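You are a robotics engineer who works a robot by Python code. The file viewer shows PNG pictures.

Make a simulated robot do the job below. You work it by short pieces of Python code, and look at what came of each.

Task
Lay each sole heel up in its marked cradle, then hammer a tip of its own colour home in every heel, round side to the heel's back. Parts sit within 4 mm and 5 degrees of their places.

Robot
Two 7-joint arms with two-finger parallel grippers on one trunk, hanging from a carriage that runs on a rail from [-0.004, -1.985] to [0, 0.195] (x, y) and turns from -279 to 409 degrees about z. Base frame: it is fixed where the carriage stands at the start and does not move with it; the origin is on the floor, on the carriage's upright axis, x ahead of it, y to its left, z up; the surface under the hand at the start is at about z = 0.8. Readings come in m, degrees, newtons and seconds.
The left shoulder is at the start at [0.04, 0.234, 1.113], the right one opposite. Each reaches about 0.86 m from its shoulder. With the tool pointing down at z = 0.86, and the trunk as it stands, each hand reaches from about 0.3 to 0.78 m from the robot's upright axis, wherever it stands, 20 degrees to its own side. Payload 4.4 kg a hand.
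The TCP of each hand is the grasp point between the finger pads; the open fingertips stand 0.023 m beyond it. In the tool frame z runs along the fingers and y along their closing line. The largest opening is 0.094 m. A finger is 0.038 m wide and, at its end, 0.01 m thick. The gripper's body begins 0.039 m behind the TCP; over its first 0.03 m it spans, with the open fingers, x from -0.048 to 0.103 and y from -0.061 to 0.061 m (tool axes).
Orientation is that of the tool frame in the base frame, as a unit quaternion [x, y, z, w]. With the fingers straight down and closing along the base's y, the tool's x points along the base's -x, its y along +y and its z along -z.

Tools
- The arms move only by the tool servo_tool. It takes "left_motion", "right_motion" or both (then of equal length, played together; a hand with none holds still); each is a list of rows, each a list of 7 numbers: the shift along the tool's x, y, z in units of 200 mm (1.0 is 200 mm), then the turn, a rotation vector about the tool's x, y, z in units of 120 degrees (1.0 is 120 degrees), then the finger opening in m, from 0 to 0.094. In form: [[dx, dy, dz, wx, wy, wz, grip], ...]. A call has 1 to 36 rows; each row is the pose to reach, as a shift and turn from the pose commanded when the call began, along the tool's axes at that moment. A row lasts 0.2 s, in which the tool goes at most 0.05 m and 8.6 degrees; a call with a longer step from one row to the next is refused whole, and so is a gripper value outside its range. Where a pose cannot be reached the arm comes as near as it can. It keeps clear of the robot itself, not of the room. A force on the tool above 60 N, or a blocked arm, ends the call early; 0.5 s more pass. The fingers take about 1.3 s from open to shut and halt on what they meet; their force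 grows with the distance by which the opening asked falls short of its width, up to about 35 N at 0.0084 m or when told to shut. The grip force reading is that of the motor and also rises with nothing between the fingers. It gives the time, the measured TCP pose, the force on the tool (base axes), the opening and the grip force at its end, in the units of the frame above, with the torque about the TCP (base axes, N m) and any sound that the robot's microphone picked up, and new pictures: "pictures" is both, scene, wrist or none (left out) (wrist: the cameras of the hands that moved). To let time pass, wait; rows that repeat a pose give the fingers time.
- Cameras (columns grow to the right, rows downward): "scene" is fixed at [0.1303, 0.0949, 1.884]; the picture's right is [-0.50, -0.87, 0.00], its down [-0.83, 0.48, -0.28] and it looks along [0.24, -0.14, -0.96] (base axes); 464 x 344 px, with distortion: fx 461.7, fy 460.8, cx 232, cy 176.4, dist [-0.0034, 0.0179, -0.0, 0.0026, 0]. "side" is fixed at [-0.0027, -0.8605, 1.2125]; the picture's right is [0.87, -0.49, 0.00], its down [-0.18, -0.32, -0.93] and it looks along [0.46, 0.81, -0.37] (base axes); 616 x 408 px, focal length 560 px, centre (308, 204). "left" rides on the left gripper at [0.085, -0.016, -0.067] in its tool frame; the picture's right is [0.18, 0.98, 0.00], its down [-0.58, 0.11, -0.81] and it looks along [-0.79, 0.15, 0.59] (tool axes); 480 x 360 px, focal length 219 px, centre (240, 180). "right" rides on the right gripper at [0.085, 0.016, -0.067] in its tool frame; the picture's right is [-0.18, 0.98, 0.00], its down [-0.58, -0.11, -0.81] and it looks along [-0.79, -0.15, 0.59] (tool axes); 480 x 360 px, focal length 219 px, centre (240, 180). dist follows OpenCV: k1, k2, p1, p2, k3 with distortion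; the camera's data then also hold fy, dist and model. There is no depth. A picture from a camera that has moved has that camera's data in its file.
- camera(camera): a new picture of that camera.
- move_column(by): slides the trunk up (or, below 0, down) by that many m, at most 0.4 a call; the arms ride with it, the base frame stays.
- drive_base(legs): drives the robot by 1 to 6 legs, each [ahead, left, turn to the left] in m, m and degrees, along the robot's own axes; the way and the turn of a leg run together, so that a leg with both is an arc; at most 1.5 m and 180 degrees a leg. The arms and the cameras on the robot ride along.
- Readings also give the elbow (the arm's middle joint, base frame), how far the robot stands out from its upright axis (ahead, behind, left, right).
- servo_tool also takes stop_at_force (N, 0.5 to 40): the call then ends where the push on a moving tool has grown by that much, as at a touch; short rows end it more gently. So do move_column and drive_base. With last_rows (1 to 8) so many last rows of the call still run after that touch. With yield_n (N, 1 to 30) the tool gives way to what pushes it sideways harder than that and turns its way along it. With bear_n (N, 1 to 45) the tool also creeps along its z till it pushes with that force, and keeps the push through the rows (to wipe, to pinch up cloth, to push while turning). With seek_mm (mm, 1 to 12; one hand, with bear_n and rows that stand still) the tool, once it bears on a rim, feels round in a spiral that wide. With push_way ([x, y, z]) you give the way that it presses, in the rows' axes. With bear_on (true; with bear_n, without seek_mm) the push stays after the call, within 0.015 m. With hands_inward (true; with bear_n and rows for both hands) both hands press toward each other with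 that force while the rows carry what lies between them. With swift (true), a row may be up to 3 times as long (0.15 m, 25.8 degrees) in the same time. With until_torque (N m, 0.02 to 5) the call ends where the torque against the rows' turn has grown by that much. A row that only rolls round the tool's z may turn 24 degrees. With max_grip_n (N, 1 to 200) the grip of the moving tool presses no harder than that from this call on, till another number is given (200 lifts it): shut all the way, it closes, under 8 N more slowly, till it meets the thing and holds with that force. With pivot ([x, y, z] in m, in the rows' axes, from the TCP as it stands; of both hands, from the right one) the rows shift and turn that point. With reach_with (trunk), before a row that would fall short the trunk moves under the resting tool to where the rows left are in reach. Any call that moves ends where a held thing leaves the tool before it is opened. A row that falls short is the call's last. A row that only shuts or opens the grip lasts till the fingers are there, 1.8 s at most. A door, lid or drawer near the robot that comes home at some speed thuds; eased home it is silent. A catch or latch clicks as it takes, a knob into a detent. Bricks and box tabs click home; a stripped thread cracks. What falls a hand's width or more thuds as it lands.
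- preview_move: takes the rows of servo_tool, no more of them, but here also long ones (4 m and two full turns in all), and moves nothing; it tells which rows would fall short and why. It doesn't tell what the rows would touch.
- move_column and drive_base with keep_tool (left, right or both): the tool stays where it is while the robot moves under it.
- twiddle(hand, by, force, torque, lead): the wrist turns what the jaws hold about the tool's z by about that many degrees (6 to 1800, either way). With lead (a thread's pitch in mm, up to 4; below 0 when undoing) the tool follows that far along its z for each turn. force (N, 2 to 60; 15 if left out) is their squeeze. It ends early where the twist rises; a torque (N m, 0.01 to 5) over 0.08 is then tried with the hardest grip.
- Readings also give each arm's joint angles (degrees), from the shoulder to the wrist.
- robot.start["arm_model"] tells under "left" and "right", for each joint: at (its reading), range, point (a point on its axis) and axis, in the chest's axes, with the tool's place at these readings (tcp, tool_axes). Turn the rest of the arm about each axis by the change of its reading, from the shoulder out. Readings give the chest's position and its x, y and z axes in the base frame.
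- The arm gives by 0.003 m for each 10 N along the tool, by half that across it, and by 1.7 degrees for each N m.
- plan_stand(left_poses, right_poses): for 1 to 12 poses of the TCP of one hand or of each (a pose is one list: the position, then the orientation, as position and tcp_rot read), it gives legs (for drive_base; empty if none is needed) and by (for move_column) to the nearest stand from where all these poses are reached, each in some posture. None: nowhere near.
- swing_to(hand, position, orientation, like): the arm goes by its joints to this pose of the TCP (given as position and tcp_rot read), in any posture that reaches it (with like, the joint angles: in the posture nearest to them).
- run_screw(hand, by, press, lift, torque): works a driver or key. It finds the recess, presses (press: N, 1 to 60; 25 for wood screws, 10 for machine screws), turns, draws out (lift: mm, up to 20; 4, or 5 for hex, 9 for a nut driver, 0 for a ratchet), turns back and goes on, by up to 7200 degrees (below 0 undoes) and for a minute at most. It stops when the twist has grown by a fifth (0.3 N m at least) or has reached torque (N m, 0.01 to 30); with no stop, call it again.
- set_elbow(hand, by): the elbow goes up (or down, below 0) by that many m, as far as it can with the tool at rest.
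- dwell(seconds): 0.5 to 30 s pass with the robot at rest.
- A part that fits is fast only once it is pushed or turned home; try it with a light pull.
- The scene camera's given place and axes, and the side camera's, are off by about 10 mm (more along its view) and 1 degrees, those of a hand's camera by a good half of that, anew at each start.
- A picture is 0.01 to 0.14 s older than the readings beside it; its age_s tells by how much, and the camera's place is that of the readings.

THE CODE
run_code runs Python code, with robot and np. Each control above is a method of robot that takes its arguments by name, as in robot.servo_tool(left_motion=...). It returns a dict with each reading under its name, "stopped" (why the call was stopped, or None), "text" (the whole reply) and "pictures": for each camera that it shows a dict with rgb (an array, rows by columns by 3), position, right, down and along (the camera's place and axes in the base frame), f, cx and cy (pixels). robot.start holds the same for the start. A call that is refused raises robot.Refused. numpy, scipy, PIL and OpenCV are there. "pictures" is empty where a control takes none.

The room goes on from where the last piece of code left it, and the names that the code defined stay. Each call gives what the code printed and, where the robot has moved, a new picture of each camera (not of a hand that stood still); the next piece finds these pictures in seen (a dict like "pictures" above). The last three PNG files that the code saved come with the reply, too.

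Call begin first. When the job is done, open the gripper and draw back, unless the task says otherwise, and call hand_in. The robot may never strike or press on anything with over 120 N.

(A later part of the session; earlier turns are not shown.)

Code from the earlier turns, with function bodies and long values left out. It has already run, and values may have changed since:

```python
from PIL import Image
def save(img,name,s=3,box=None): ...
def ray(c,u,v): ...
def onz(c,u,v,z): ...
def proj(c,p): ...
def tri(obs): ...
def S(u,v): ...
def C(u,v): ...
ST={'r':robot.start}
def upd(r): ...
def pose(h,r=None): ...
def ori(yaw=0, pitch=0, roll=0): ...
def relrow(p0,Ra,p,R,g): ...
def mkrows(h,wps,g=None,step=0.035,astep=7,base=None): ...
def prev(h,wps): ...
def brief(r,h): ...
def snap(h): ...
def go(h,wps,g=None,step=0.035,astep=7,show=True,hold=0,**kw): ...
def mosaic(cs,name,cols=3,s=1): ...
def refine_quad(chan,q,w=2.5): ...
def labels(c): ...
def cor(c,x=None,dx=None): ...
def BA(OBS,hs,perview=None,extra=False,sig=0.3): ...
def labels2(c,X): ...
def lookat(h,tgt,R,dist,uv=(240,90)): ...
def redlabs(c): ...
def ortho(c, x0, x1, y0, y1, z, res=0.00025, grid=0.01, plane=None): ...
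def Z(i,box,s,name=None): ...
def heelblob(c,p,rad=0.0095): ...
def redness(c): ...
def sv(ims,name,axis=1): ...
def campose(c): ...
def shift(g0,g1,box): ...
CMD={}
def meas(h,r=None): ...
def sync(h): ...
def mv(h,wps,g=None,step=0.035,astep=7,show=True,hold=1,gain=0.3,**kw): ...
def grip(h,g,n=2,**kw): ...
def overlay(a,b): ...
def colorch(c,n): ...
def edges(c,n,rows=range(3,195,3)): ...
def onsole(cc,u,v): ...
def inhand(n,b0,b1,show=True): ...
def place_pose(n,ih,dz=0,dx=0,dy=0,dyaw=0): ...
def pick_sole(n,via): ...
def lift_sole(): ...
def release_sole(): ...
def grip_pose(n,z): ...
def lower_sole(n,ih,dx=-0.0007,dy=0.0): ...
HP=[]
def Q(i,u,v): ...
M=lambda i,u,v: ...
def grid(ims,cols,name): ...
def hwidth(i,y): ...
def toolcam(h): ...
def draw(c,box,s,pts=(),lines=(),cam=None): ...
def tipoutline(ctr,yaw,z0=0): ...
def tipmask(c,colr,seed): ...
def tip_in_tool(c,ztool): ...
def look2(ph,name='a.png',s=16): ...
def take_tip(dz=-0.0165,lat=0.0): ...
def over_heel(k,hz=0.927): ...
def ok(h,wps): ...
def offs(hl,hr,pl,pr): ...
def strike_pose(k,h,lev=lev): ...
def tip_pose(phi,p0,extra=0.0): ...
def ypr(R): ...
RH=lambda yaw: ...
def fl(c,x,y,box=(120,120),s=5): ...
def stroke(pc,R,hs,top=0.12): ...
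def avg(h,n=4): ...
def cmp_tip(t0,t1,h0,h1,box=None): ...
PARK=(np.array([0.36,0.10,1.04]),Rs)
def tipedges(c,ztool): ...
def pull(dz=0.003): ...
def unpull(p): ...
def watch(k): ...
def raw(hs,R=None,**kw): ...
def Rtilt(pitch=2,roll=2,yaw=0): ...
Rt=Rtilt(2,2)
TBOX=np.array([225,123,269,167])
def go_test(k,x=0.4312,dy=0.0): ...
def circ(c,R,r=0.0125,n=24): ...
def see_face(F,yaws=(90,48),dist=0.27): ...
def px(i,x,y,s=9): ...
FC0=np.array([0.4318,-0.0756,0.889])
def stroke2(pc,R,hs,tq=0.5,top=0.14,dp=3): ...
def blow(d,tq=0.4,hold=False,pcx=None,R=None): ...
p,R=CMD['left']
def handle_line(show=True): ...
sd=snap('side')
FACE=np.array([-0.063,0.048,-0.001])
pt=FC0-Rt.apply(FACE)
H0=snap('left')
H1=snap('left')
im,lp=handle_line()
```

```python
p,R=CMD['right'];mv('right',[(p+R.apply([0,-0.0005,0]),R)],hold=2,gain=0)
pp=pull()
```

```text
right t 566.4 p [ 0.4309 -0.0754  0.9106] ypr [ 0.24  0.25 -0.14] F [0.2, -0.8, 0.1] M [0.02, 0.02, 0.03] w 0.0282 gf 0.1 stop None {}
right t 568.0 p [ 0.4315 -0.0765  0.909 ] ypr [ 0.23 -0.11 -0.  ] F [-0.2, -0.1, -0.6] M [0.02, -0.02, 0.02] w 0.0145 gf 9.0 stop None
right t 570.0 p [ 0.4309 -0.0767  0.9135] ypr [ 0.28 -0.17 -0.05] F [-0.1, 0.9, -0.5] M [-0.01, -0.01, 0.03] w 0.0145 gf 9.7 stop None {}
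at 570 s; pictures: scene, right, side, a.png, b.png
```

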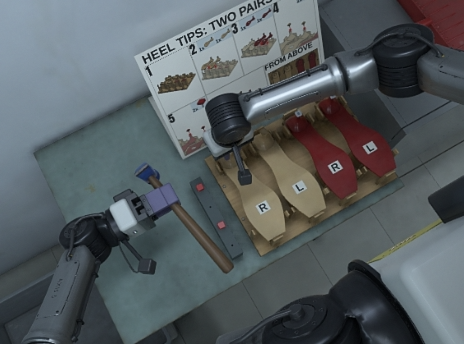

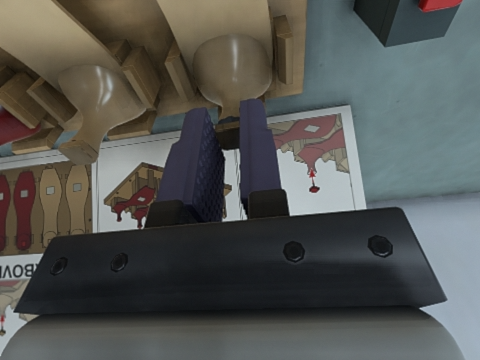

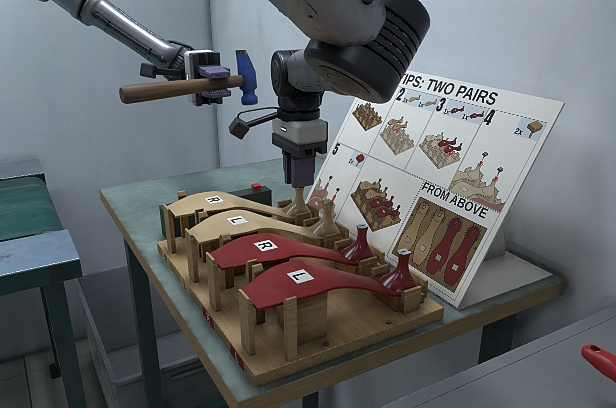

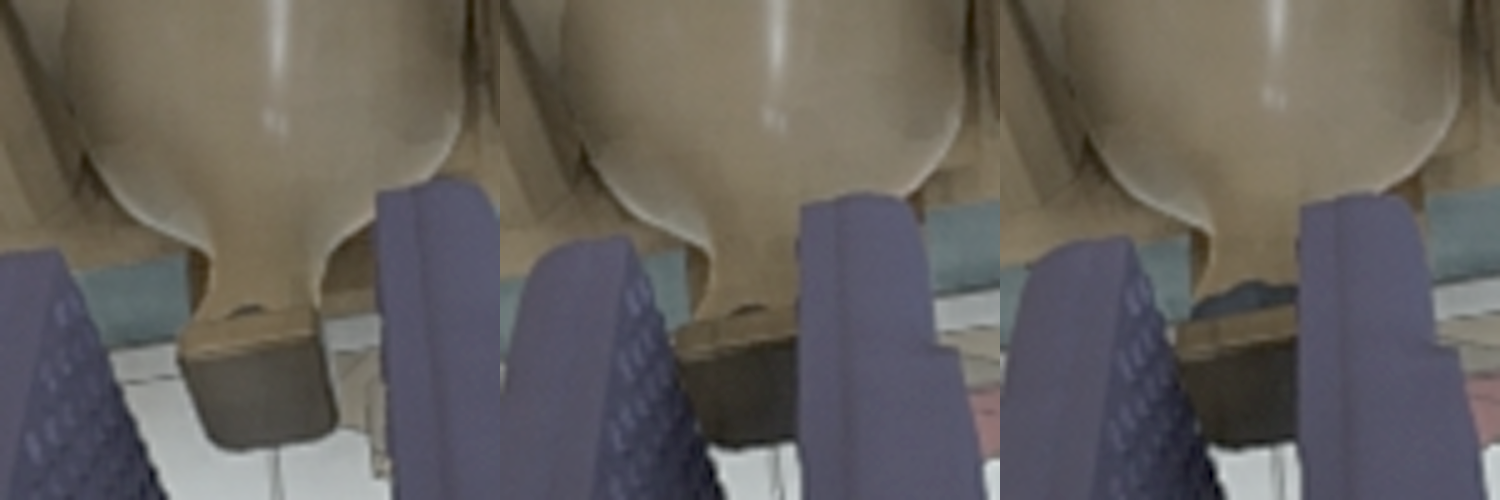

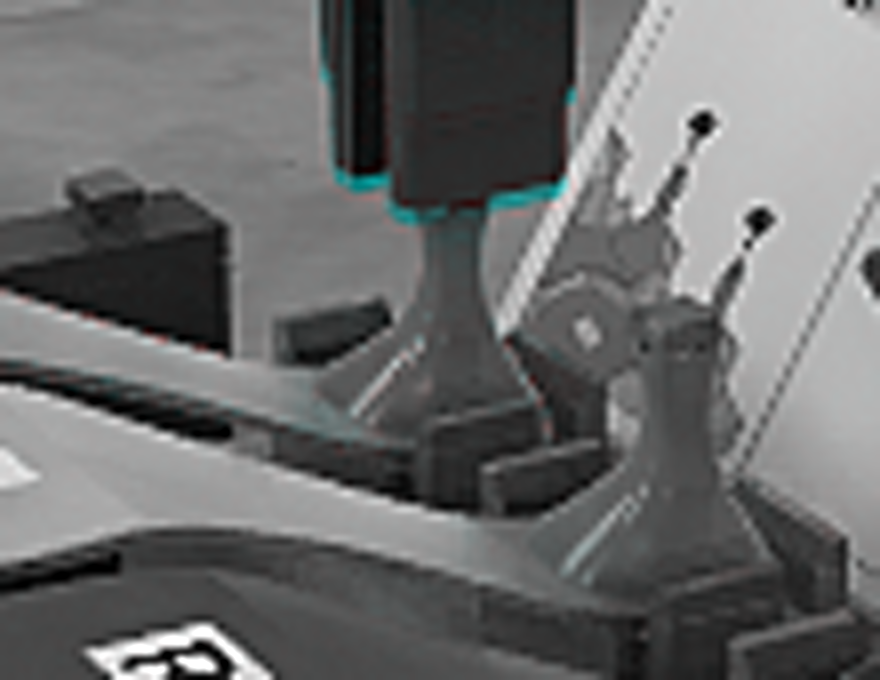

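```python
a=unpull(pp);watch(0)
FACE=np.array([-0.0625,0.048,-0.0038]);pt=FC0-Rt.apply(FACE);print(pt)
def fpose(FC,h,rot=25,L=0.172,p0=1.0,slant=0.0,roll=2):
    # face h above contact; pitch goes linearly with h
    R=Rtilt(p0-rot*h/L,roll)
    return FC+np.array([0,-slant*h,h])-R.apply(FACE),R
a,b=fpose(FC0,0.144),fpose(FC0,-0.028)
print(a[0],b[0],np.linalg.norm(a[0]-b[0]))
w=[(pt+[0,0,0.12],Rt),a]
if ok('left',w+[b,a]): mv('left',w,step=0.02,astep=4,hold=2)
print(ST['r']['left_joint angles'])
```

```text
right t 572.0 p [ 0.4323 -0.0771  0.9103] ypr [ 0.23 -0.17 -0.03] F [1.1, -0.5, 0.8] M [0.01, 0.0, -0.01] w 0.0145 gf 9.6 stop None {}
right t 573.0 p [ 0.4309 -0.0756  0.9094] ypr [ 0.23 -0.11 -0.  ] F [-0.5, -0.3, -0.3] M [0.0, -0.02, 0.02] w 0.0263 gf 0.1 stop None
right t 575.0 p [ 0.4301 -0.077   0.9603] ypr [ 0.2  -0.13 -0.06] F [0.1, -0.2, -0.1] M [-0.02, 0.0, 0.01] w 0.0263 gf 0.0 stop None {}
right t 578.9 p [ 0.4271 -0.1836  0.9397] ypr [ 90.16 -22.08   0.09] F [-0.4, 1.5, -0.4] M [0.0, 0.0, -0.03] w 0.0939 gf 0.1 stop None {}
[ 0.371  -0.0811  0.939 ]
[ 0.3567 -0.0811  1.0567] [ 0.3738 -0.0811  0.9142] 0.14350898171261184
left t 582.7 p [ 0.3567 -0.0816  1.0565] ypr [-0.15 19.7   1.93] F [0.6, 0.8, -4.8] M [-0.02, 0.22, 0.0] w 0.0226 gf 34.4 stop None {}
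[29.6, 55.3, -69.4, 112.2, -22.3, 35.1, 135.2]
at 583 s; pictures: scene, right, left, side
```

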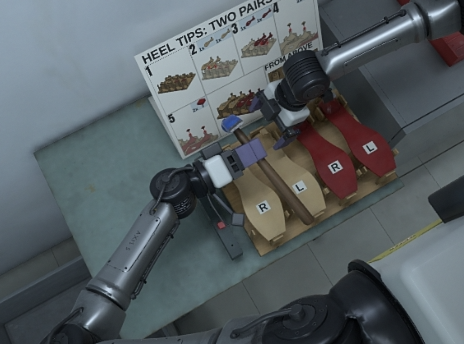

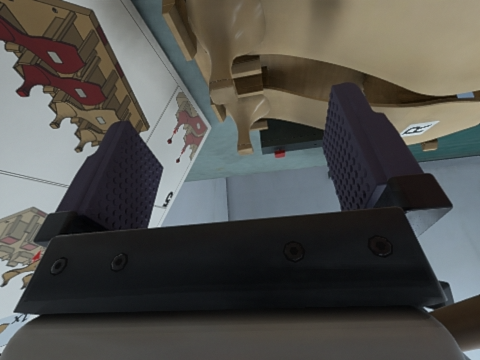

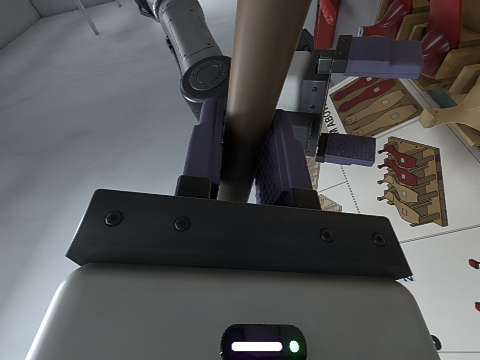

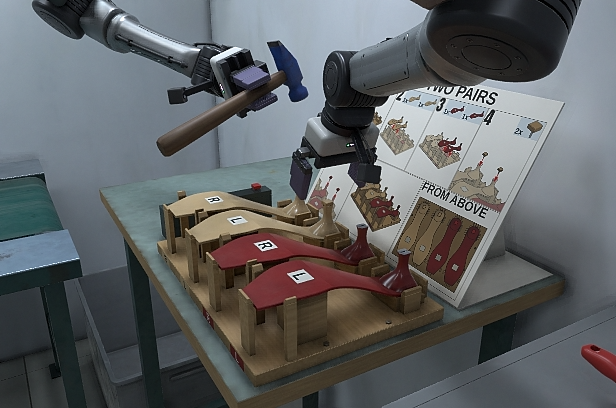

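```python
def swing(FC,d,n=1,L=0.176,rot=25,slant=0.1,tq=None,hold=False,roll=2,p0=1.0):
    a=fpose(FC,L-d,rot,L,p0,slant,roll);b=fpose(FC,-d,rot,L,p0,slant,roll)
    out=[]
    for i in range(n):
        mv('left',[a],step=0.02,astep=4,hold=2,show=False)
        q0,Ra=CMD['left']
        rows=[relrow(q0,Ra,*x,0.0) for x in ([b,b,a,a] if hold else [b,a,a])]
        kw={} if tq is None else dict(until_torque=tq)
        r=upd(robot.servo_tool(left_motion=rows,swift=True,**kw));brief(r,'left')
        ex=[l for l in r['text'].split('\n') if not l.startswith(('left','right','chest','time','trunk','robot x','stands'))]
        if ex: print(ex)
        if r['stopped']: sync('left');break
        CMD['left']=a
    return r
def check(pcx=None):
    pcx=pt if pcx is None else pcx
    mv('left',[(pcx+[0,0,0.08],Rt)],step=0.02,astep=4,hold=2)
    handle_line()
t0=snap('right')
r=swing(FC0,0.028)
check();t1=snap('right')
f=lambda c:(255*(Z(c,TBOX,12)/255)**0.75).clip(0,255).astype(np.uint8)[::-1,::-1]
sv([f(t0),f(t1),f({'rgb':overlay(t0['rgb'],t1['rgb'])})],'a.png')
```

```text
left t 584.8 p [ 0.3558 -0.0952  1.0596] ypr [ 0.32 20.21  1.8 ] F [1.0, -0.4, -4.7] M [0.0, 0.2, -0.01] w 0.0227 gf 35.6 stop None
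left t 586.6 p [ 0.371  -0.0817  1.0189] ypr [ 0.18 -1.99  1.98] F [0.1, 0.0, -5.1] M [-0.07, 0.21, 0.02] w 0.0227 gf 35.2 stop None {}
at 587 s; pictures: scene, left, side, b.png, a.png
```

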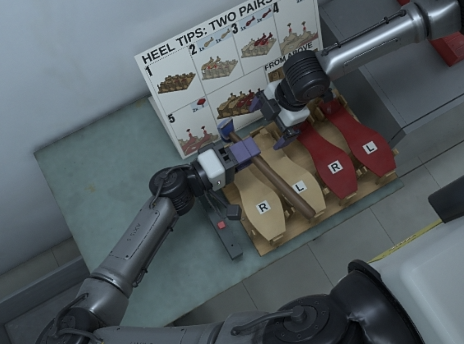

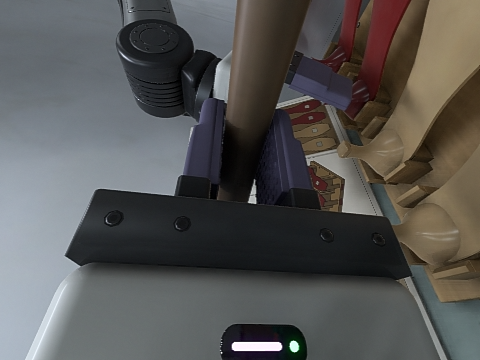

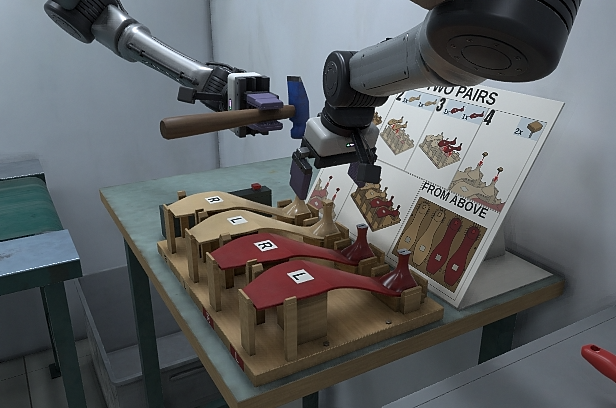

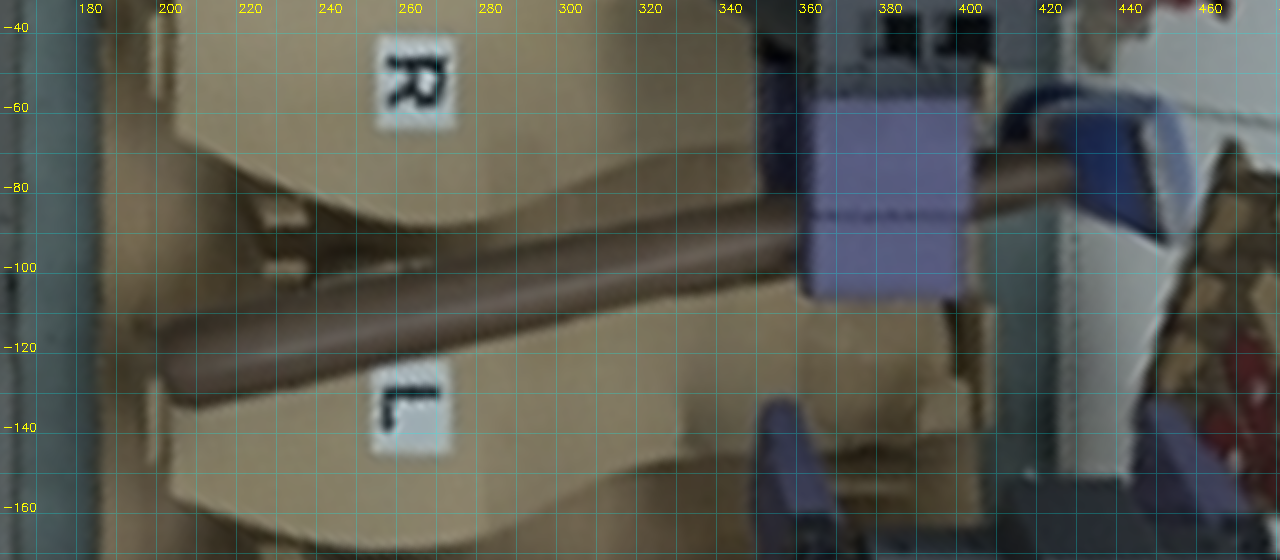

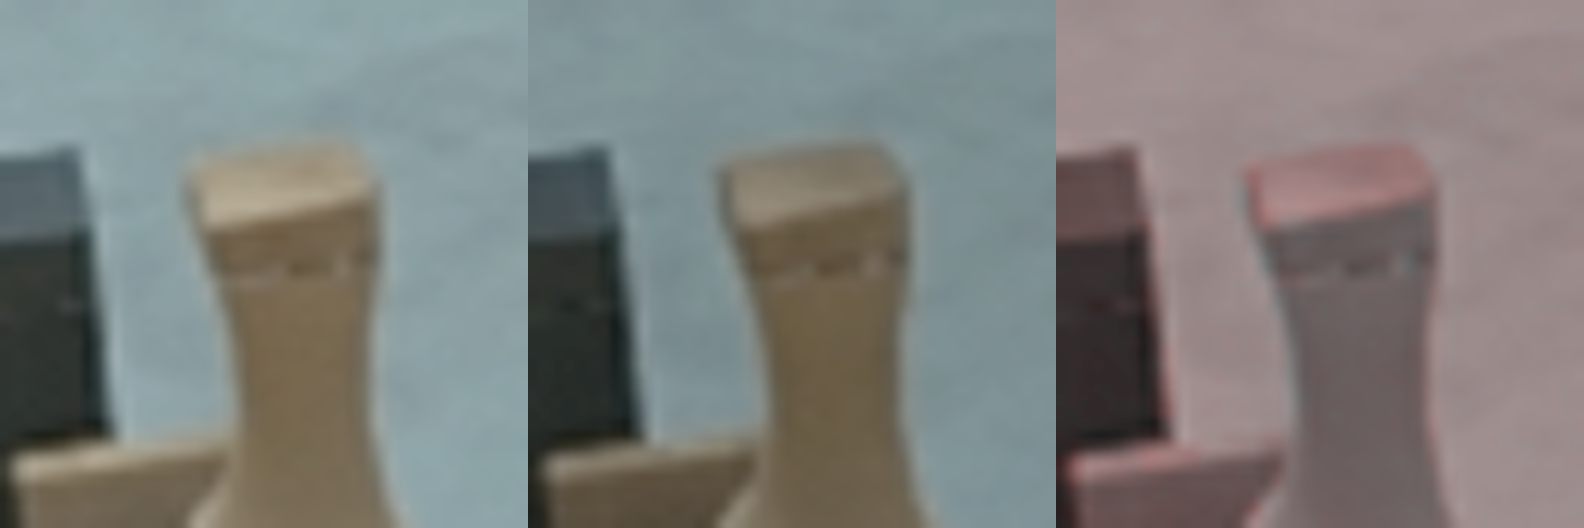

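```python
FACE=np.array([-0.0622,0.048,-0.0052]);pt=FC0-Rt.apply(FACE)
t0=snap('right')
r=swing(FC0,0.030,n=3,slant=0.2)
check();t1=snap('right')
sv([f(t0),f(t1),f({'rgb':overlay(t0['rgb'],t1['rgb'])})],'a.png')
```

```text
Traceback (most recent call last):
  File "code113", line 3, in <module>
    r=swing(FC0,0.030,n=3,slant=0.2)
  File "code112", line 9, in swing
    r=upd(robot.servo_tool(left_motion=rows,swift=True,**kw));brief(r,'left')
          ~~~~~~~~~~~~~~~~^^^^^^^^^^^^^^^^^^^^^^^^^^^^^^^^^^
Refused: row 1 steps farther than a row can; nothing moved
at 588 s; pictures: scene, left, side
```

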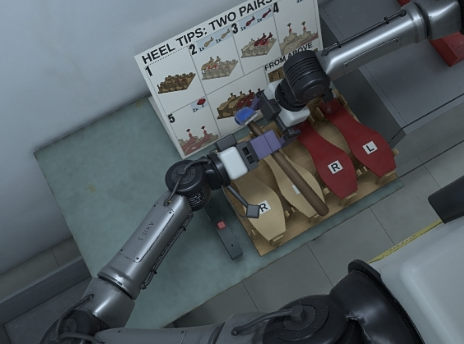

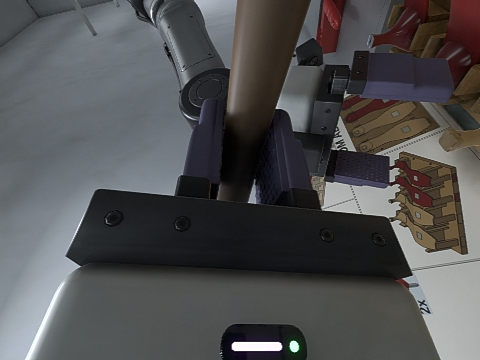

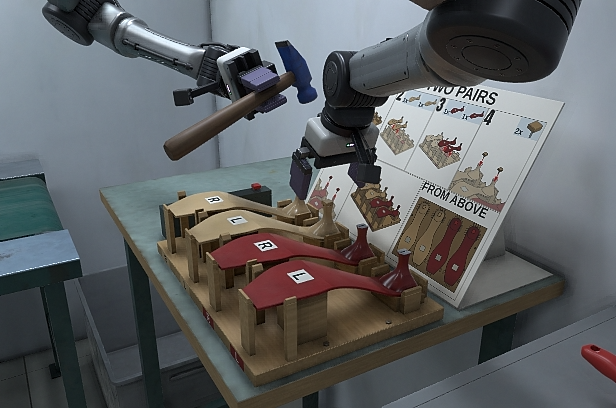

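```python
p,R=CMD['right'];mv('right',[(p+[0,-0.03,0.008],R)],step=0.02,hold=2)
t0=snap('right');u,v=np.round(proj(cor(t0),HP[0]+[0,0,-0.006])).astype(int);TBOX=np.array([u-22,v-22,u+22,v+22])
r=swing(FC0,0.030,n=3,slant=0.2,L=0.172)
check();t1=snap('right')
sv([f(t0),f(t1),f({'rgb':overlay(t0['rgb'],t1['rgb'])})],'a.png')
```

```text
right t 589.4 p [ 0.4272 -0.2125  0.9474] ypr [ 90.1  -22.08   0.07] F [0.0, 0.6, -0.2] M [0.0, -0.03, -0.01] w 0.0939 gf 0.1 stop None {}
left t 591.5 p [ 0.3553 -0.112   1.0559] ypr [ 0.51 19.72  1.7 ] F [0.4, 0.2, -4.1] M [-0.05, 0.21, 0.0] w 0.0227 gf 35.0 stop None
left t 593.5 p [ 0.3567 -0.1115  1.057 ] ypr [ 0.17 19.71  1.75] F [-0.8, 1.5, -4.5] M [-0.04, 0.24, 0.02] w 0.0227 gf 35.1 stop None
left t 595.5 p [ 0.3574 -0.1127  1.0582] ypr [ 0.09 19.47  1.77] F [-0.3, -0.2, -5.2] M [-0.01, 0.21, -0.02] w 0.0226 gf 34.5 stop None
left t 597.3 p [ 0.3711 -0.0828  1.0185] ypr [ 0.14 -1.69  1.9 ] F [-0.5, 0.4, -5.4] M [-0.06, 0.2, 0.02] w 0.0226 gf 35.2 stop None {}
at 597 s; pictures: scene, right, left, side, b.png, a.png
```

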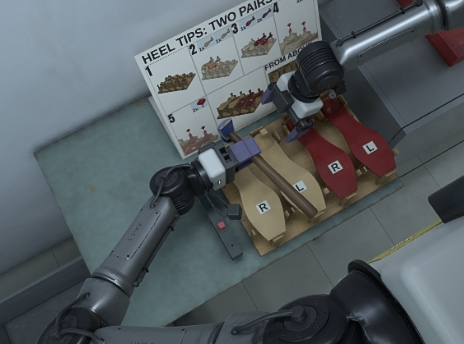

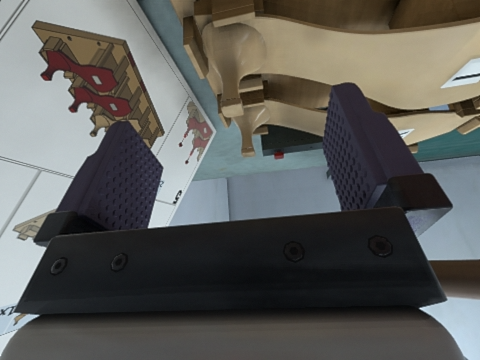

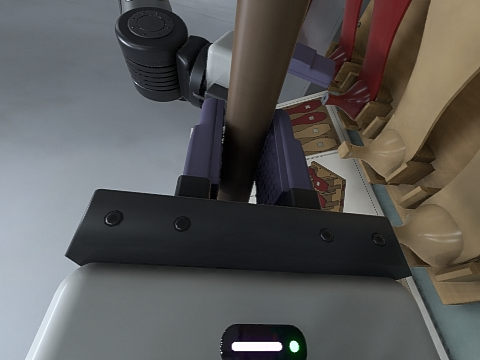

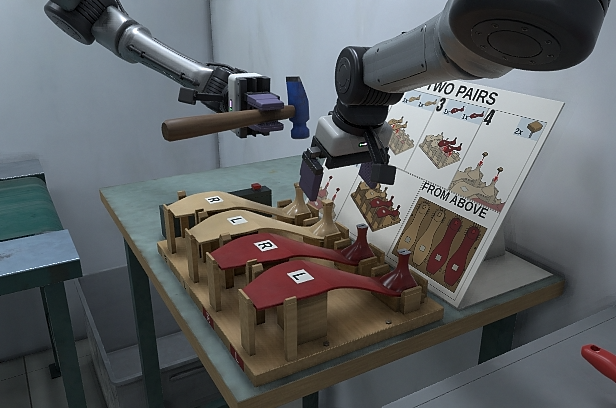

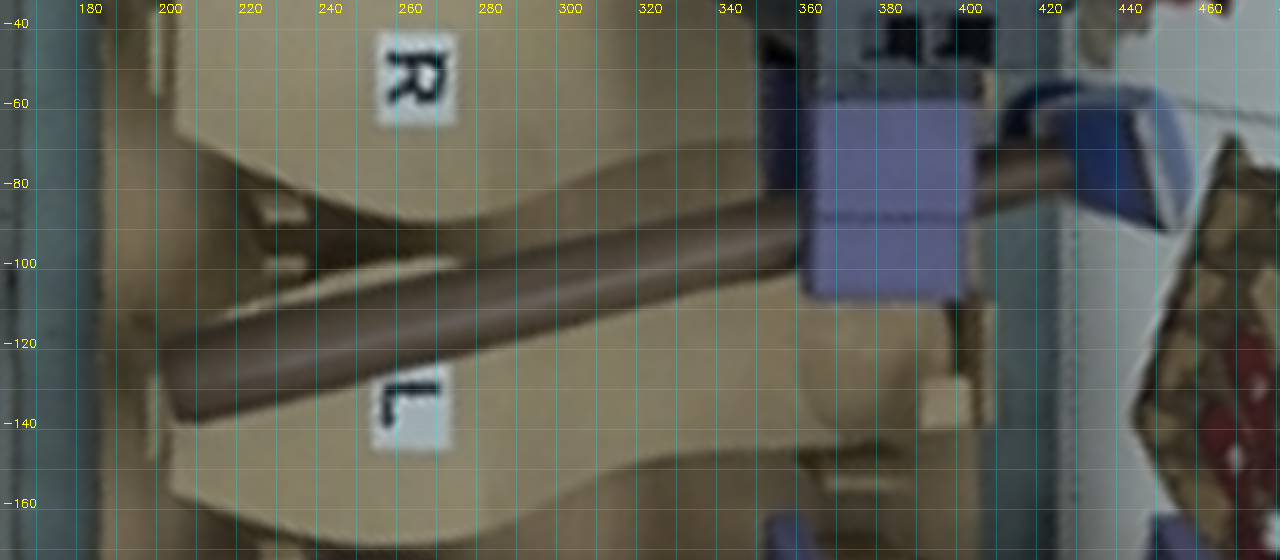

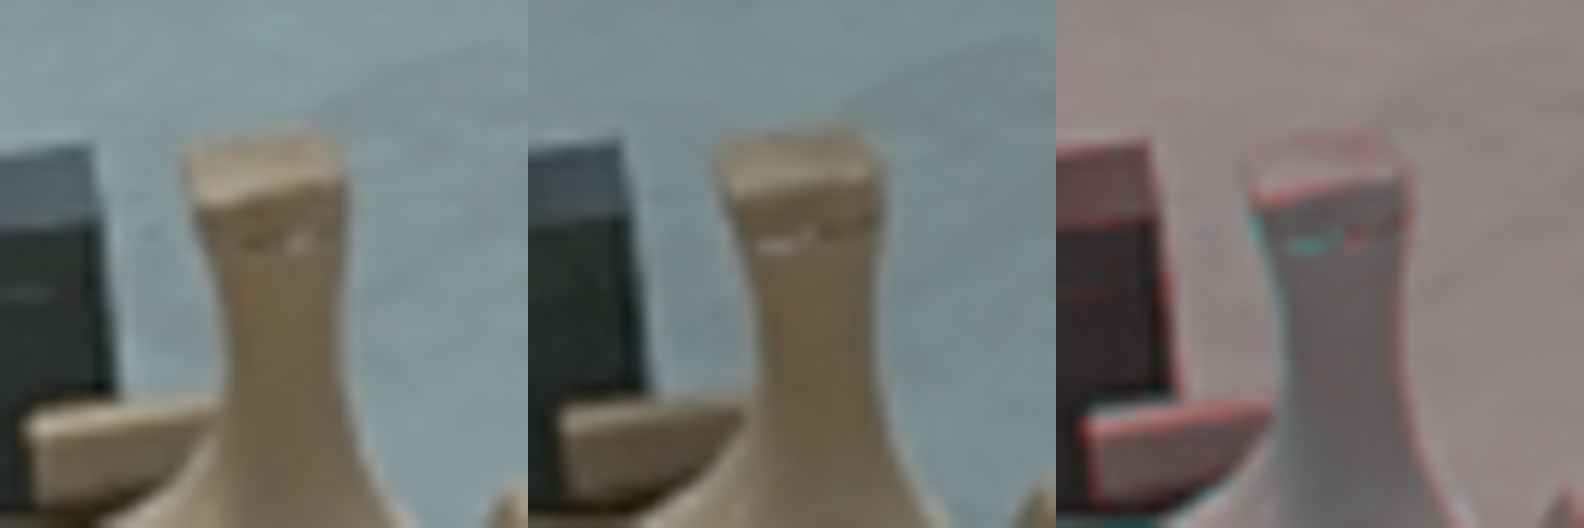

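```python
if ok('left',[PARK]): mv('left',[PARK],step=0.02,astep=4)
c=go_test(0,dy=-0.0003)
```

```text
left t 600.0 p [0.3607 0.1003 1.0383] ypr [-0.26 -0.06  0.28] F [0.1, 0.3, -4.4] M [-0.03, 0.23, 0.0] w 0.0226 gf 34.8 stop None {}
right t 604.2 p [ 0.4321 -0.0759  0.9305] ypr [-0.05 -0.1  -0.11] F [-0.8, 0.0, -0.4] M [-0.01, 0.02, 0.0] w 0.034 gf 0.2 stop None {}
right t 607.2 p [ 0.4315 -0.0769  0.9099] ypr [-0.04  0.04 -0.2 ] F [0.0, -0.4, 0.8] M [0.0, -0.03, 0.03] w 0.027 gf 0.1 stop None {}
at 607 s; pictures: scene, right, left, side, a.png
```

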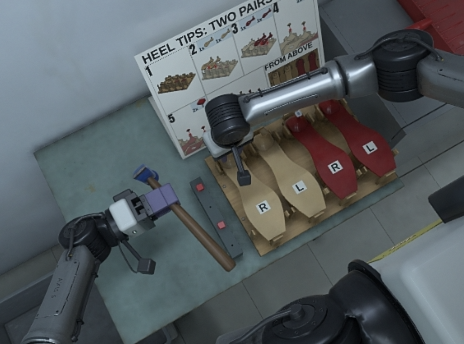

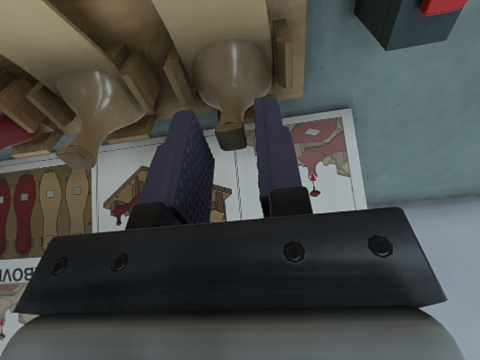

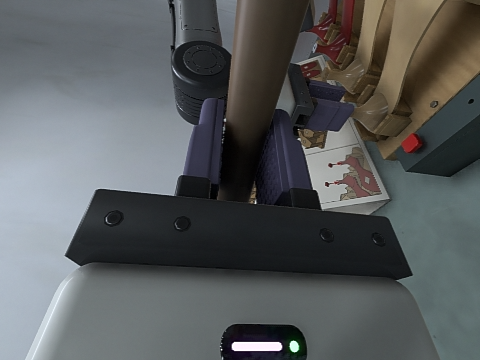

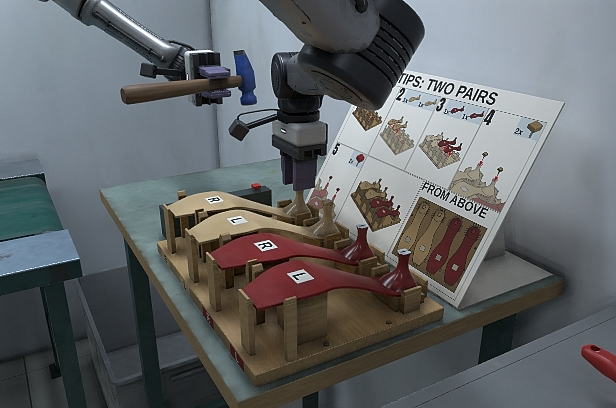

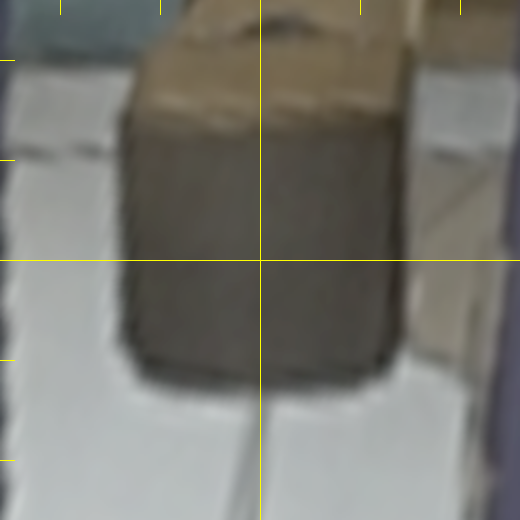

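```python
p,R=CMD['right'];mv('right',[(p+R.apply([0,0.0004,0]),R)],hold=2,gain=0)
pp=pull()
```

```text
right t 608.3 p [ 0.4314 -0.0764  0.9096] ypr [-0.03  0.1  -0.2 ] F [-0.3, -0.4, -0.5] M [0.02, 0.01, 0.0] w 0.027 gf 0.1 stop None {}
right t 609.9 p [ 0.4309 -0.0759  0.9098] ypr [-0.11  0.23 -0.  ] F [-0.7, 0.0, 0.6] M [-0.01, -0.03, 0.0] w 0.0144 gf 8.2 stop None
right t 611.9 p [ 0.4314 -0.0754  0.9128] ypr [-0.13 -0.    0.08] F [-0.6, -0.6, -1.0] M [0.02, -0.03, 0.02] w 0.0144 gf 8.5 stop None {}
at 612 s; pictures: scene, right, side, a.png, b.png
```

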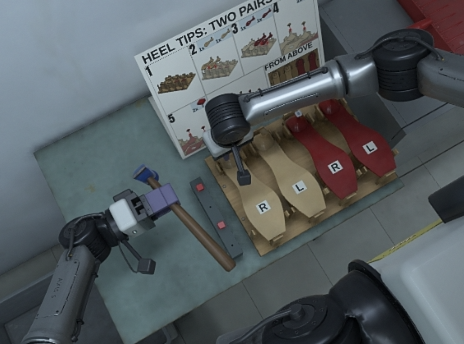

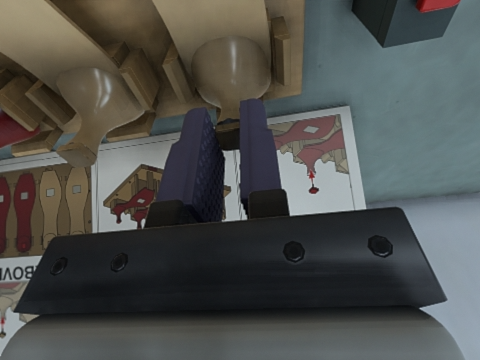

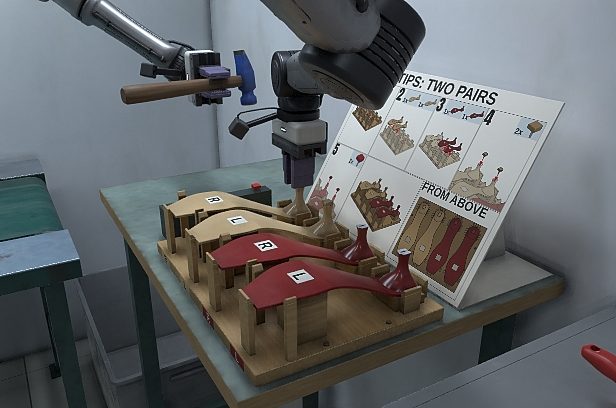

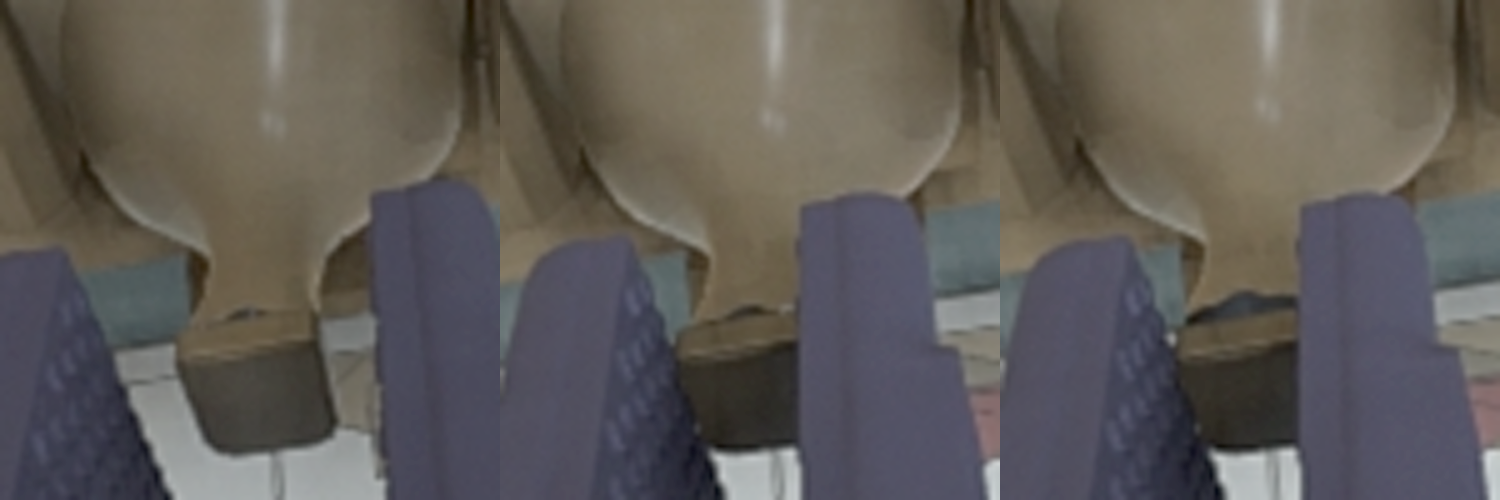

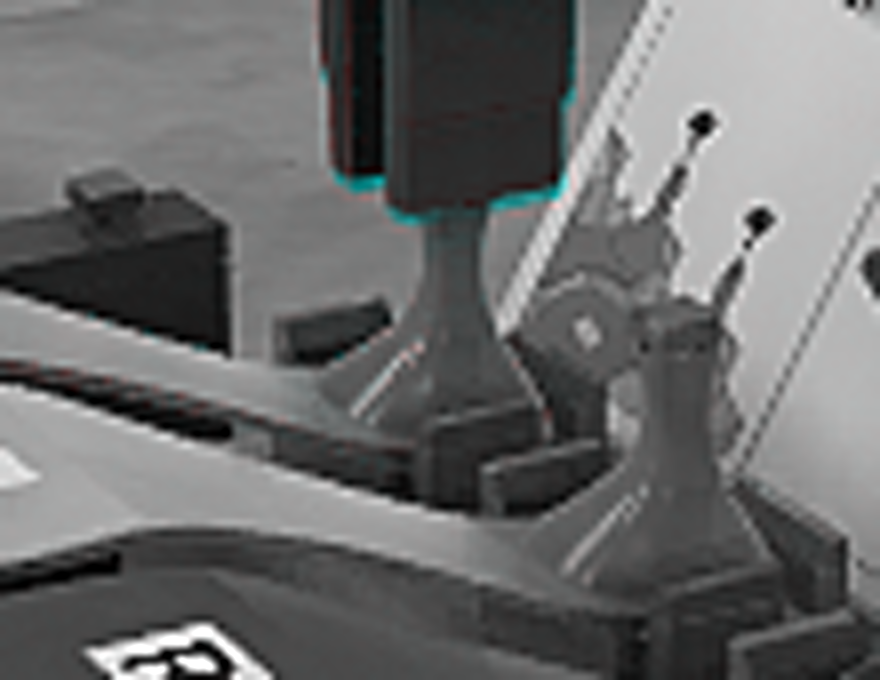

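```python
a1=snap('right');s1=snap('side')
p,R=CMD['right']
r=mv('right',[(p+[0,0,0.003],R)],step=0.0005,stop_at_force=3,hold=3,gain=0)
a2=snap('right');s2=snap('side')
grid([(255*(Z(x,(190,80,270,160),8)/255)**0.6).astype(np.uint8) for x in(a1,a2)],2,'a.png')
u,v=proj(cor(s1),p).astype(int);save(overlay(s1['rgb'],s2['rgb']),'b.png',8,(u-60,v-10,u+50,v+75))
```

```text
right t 613.9 p [ 0.4307 -0.0766  0.9148] ypr [-0.16  0.09  0.05] F [0.0, 0.0, 0.5] M [-0.02, 0.0, -0.02] w 0.0144 gf 8.3 stop None {}
at 614 s; pictures: scene, right, side, a.png, b.png
```

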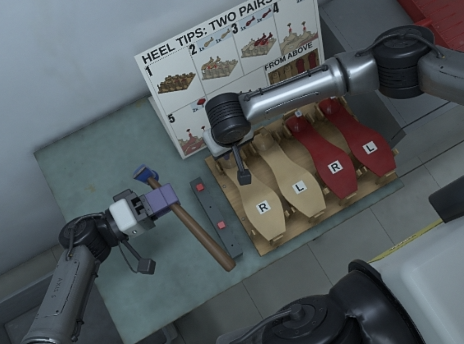

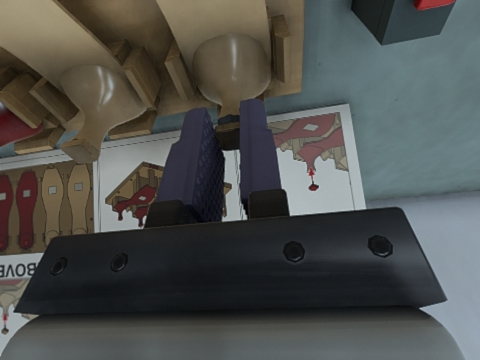

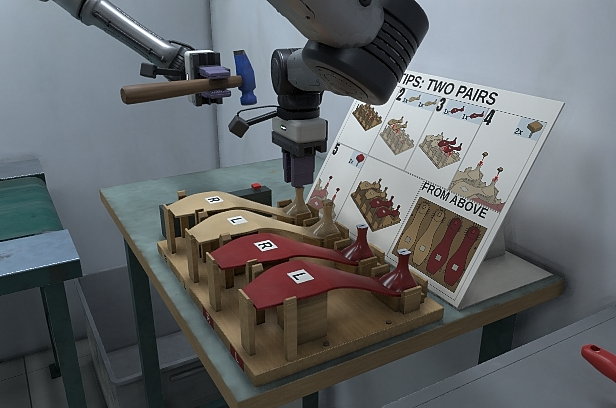

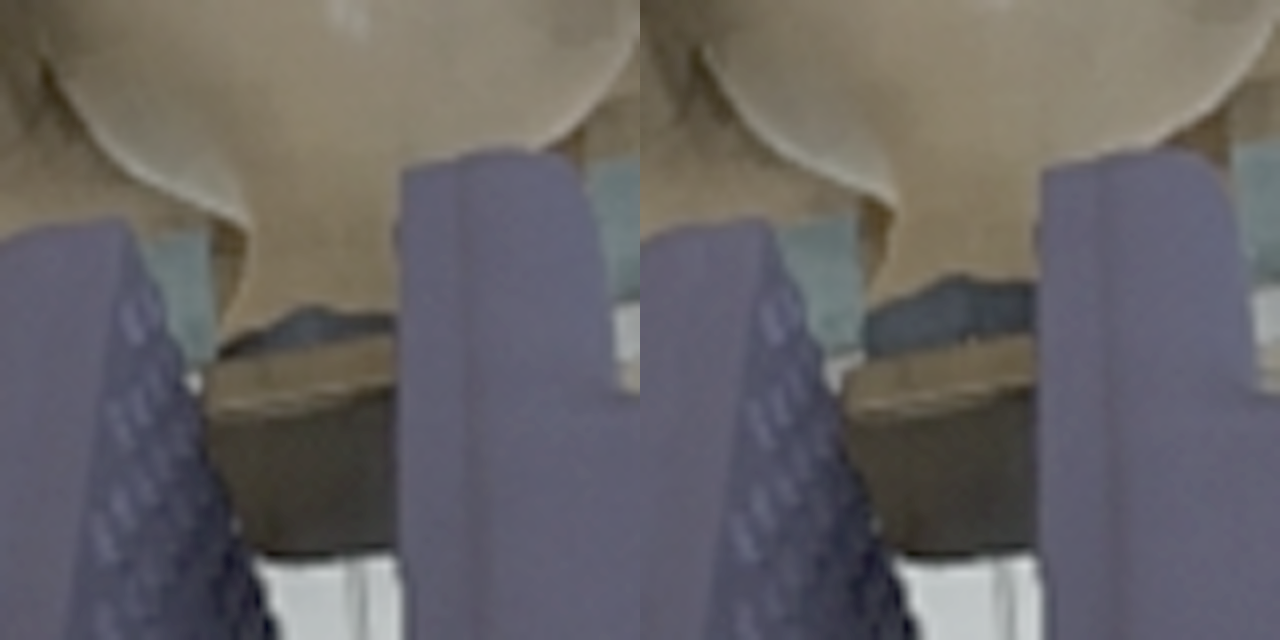

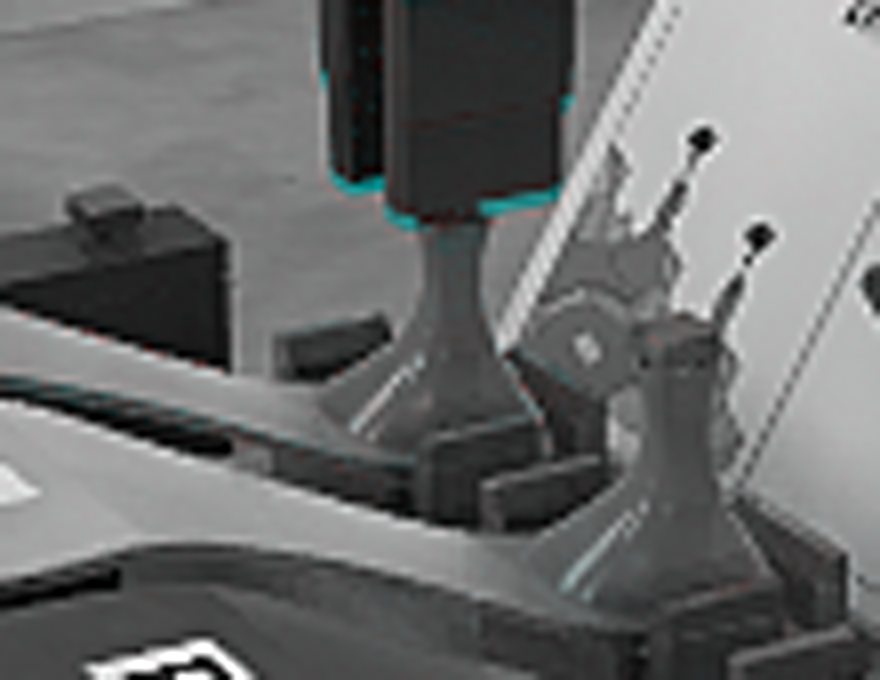

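```python
a=unpull(pp);Image.fromarray(tipedges(a,0.0195)).save('c.png')
def watch(k):
    v=lookat('right',HP[k]+[0,0,0.025],ori(90,-22),0.20,(250,175));v=(v[0]+[0,-0.05,0.014],v[1])
    w=[([0.425,HP[k][1]-0.09,0.975],ori(45,-5)),([0.425,HP[k][1]-0.13,0.975],ori(90,-15)),v]
    if ok('right',w): mv('right',w,g=0.094,step=0.02,hold=2)
watch(0)
FACE=np.array([-0.0618,0.048,-0.0068])
R5=Rtilt(5,2);p5=FC0-R5.apply(FACE);print(p5)
w=[(p5+[0,0,0.12],R5),(p5+[0,0,0.006],R5)]
if ok('left',w+[(p5+[0,0,-0.02],R5)]):
    mv('left',w,step=0.02,astep=4,hold=2)
    r=mv('left',[(p5+[0,0,-0.003],R5)],step=0.0005,stop_at_force=2.5,hold=2,gain=0)
rc=snap('right');sd=snap('side')
sv([(255*(Z(rc,(190,110,400,230),4)/255)**0.75).astype(np.uint8)[::-1,::-1],Z(sd,(150,110,360,230),4)],'a.png')
```

```text
right t 617.4 p [ 0.4312 -0.0754  0.909 ] ypr [-0.14  0.05  0.13] F [-0.4, 0.9, 1.3] M [0.03, -0.01, -0.01] w 0.0144 gf 7.8 stop stopped in row 15 (right hand): the force on the tool changed by as much as was asked; the commanded pose now lies on the row's line, as far along as the tool got {}
right t 618.4 p [ 0.4316 -0.0764  0.9092] ypr [-0.11  0.23 -0.  ] F [-0.6, -1.0, -0.8] M [0.02, 0.0, -0.02] w 0.0265 gf 0.2 stop None
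right t 620.2 p [ 0.4314 -0.0763  0.9601] ypr [-0.12  0.01  0.05] F [0.0, -0.2, 0.3] M [0.02, -0.02, 0.03] w 0.0265 gf 0.0 stop None {}
right t 623.9 p [ 0.4271 -0.2148  0.9473] ypr [ 90.16 -22.14   0.09] F [-0.2, -0.1, 0.6] M [-0.01, -0.01, -0.01] w 0.0936 gf 0.1 stop None {}
[ 0.3744 -0.0841  0.9419]
left t 627.7 p [ 0.3747 -0.0839  0.9467] ypr [-0.38 -5.11  2.24] F [0.1, -0.4, -4.4] M [-0.03, 0.2, 0.02] w 0.0226 gf 35.6 stop None {}
left t 630.9 p [ 0.3748 -0.0839  0.944 ] ypr [-0.31 -4.81  2.28] F [0.7, 0.7, -3.2] M [0.01, 0.08, -0.02] w 0.0226 gf 35.1 stop stopped in row 13 (left hand): the force on the tool changed by as much as was asked; the commanded pose now lies on the row's line, as far along as the tool got {}
at 631 s; pictures: scene, right, left, side, c.png, a.png
```

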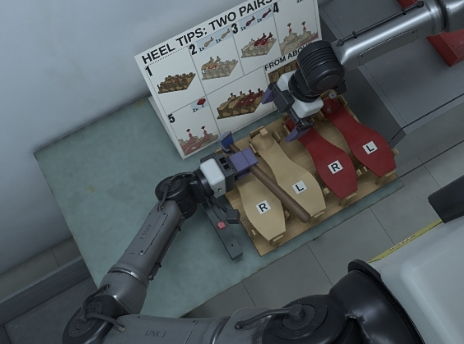

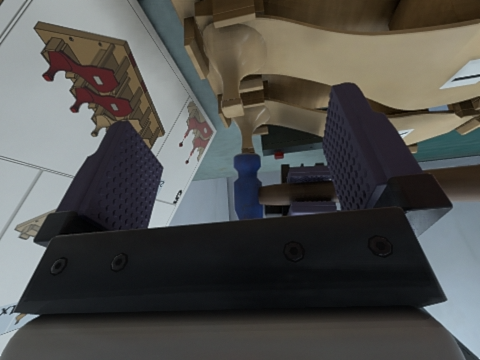

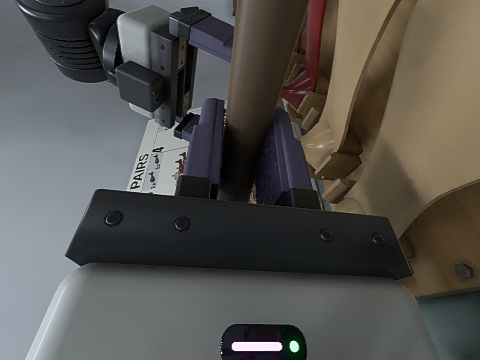

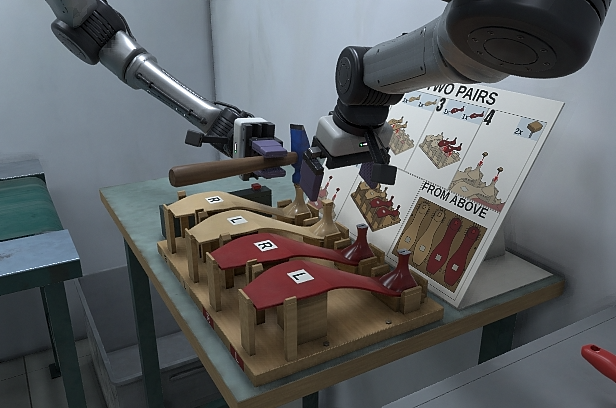

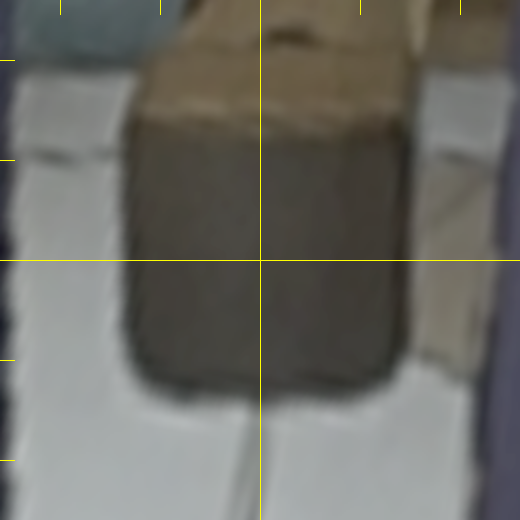

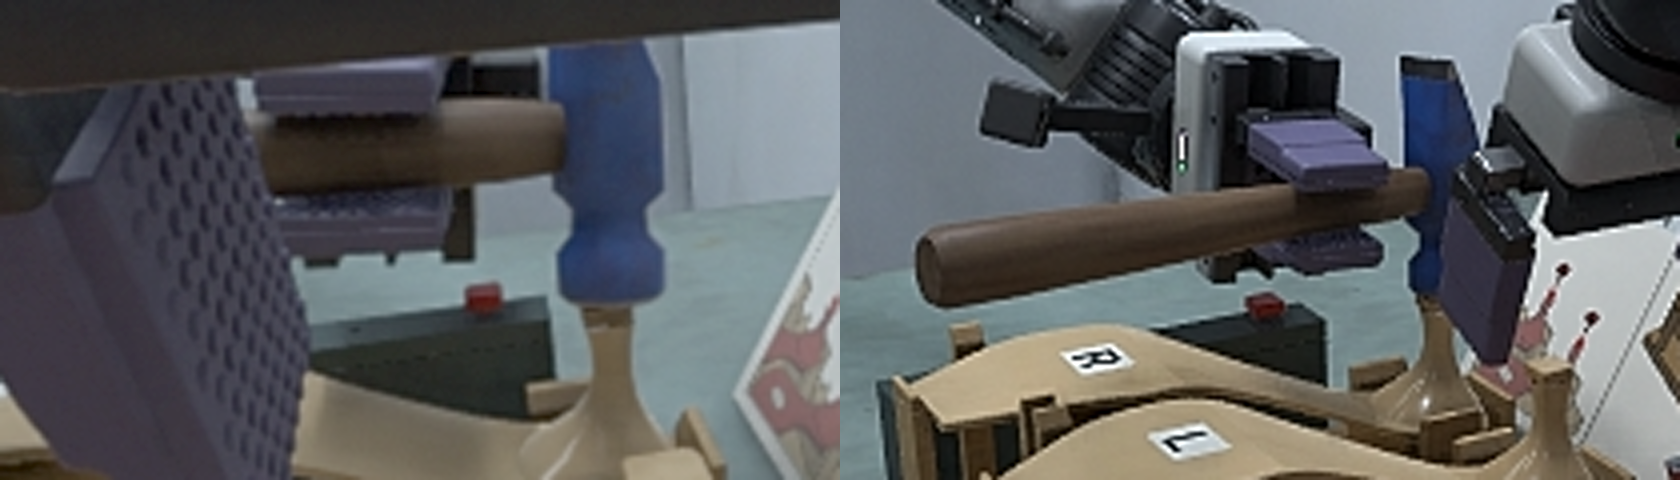

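```python
p5=np.array([0.3744,-0.0841,0.9435])
def stay_blow(pc_,R,d,slant=0.1):
    top=0.147-d
    a=pc_+[0,-slant*top,top];b=pc_+[0,slant*d,-d]
    mv('left',[(a,R)],step=0.02,hold=2,show=False)
    q0,Ra=CMD['left']
    r=upd(robot.servo_tool(left_motion=[relrow(q0,Ra,b,R,0.0)]*3,swift=True));brief(r,'left')
    ex=[l for l in r['text'].split('\n') if not l.startswith(('left','right','chest','time','trunk','robot x','stands'))]
    if ex: print(ex)
    if r['stopped']: sync('left')
    else: CMD['left']=(b,R)
    rc=snap('right');sd=snap('side')
    sv([(255*(Z(rc,(190,110,400,230),4)/255)**0.75).astype(np.uint8)[::-1,::-1],Z(sd,(150,110,360,230),4)],'a.png')
    mv('left',[(pc_+[0,0,0.005],R),(pc_+[0,0,0.08],R)],step=0.015,hold=2,gain=0)
    return r
r=stay_blow(p5,R5,0.010)
handle_line();
```

```text
left t 633.7 p [ 0.3773 -0.0856  0.938 ] ypr [ 0.12 -2.51  1.62] F [-2.7, -1.1, 17.0] M [0.19, -0.91, -0.03] w 0.0228 gf 35.1 stop None
left t 635.7 p [ 0.374  -0.0839  1.0228] ypr [ 0.19 -5.27  1.75] F [0.0, 0.2, -3.9] M [-0.02, 0.2, 0.01] w 0.0225 gf 34.8 stop None {}
at 636 s; pictures: scene, left, side, a.png, b.png
```

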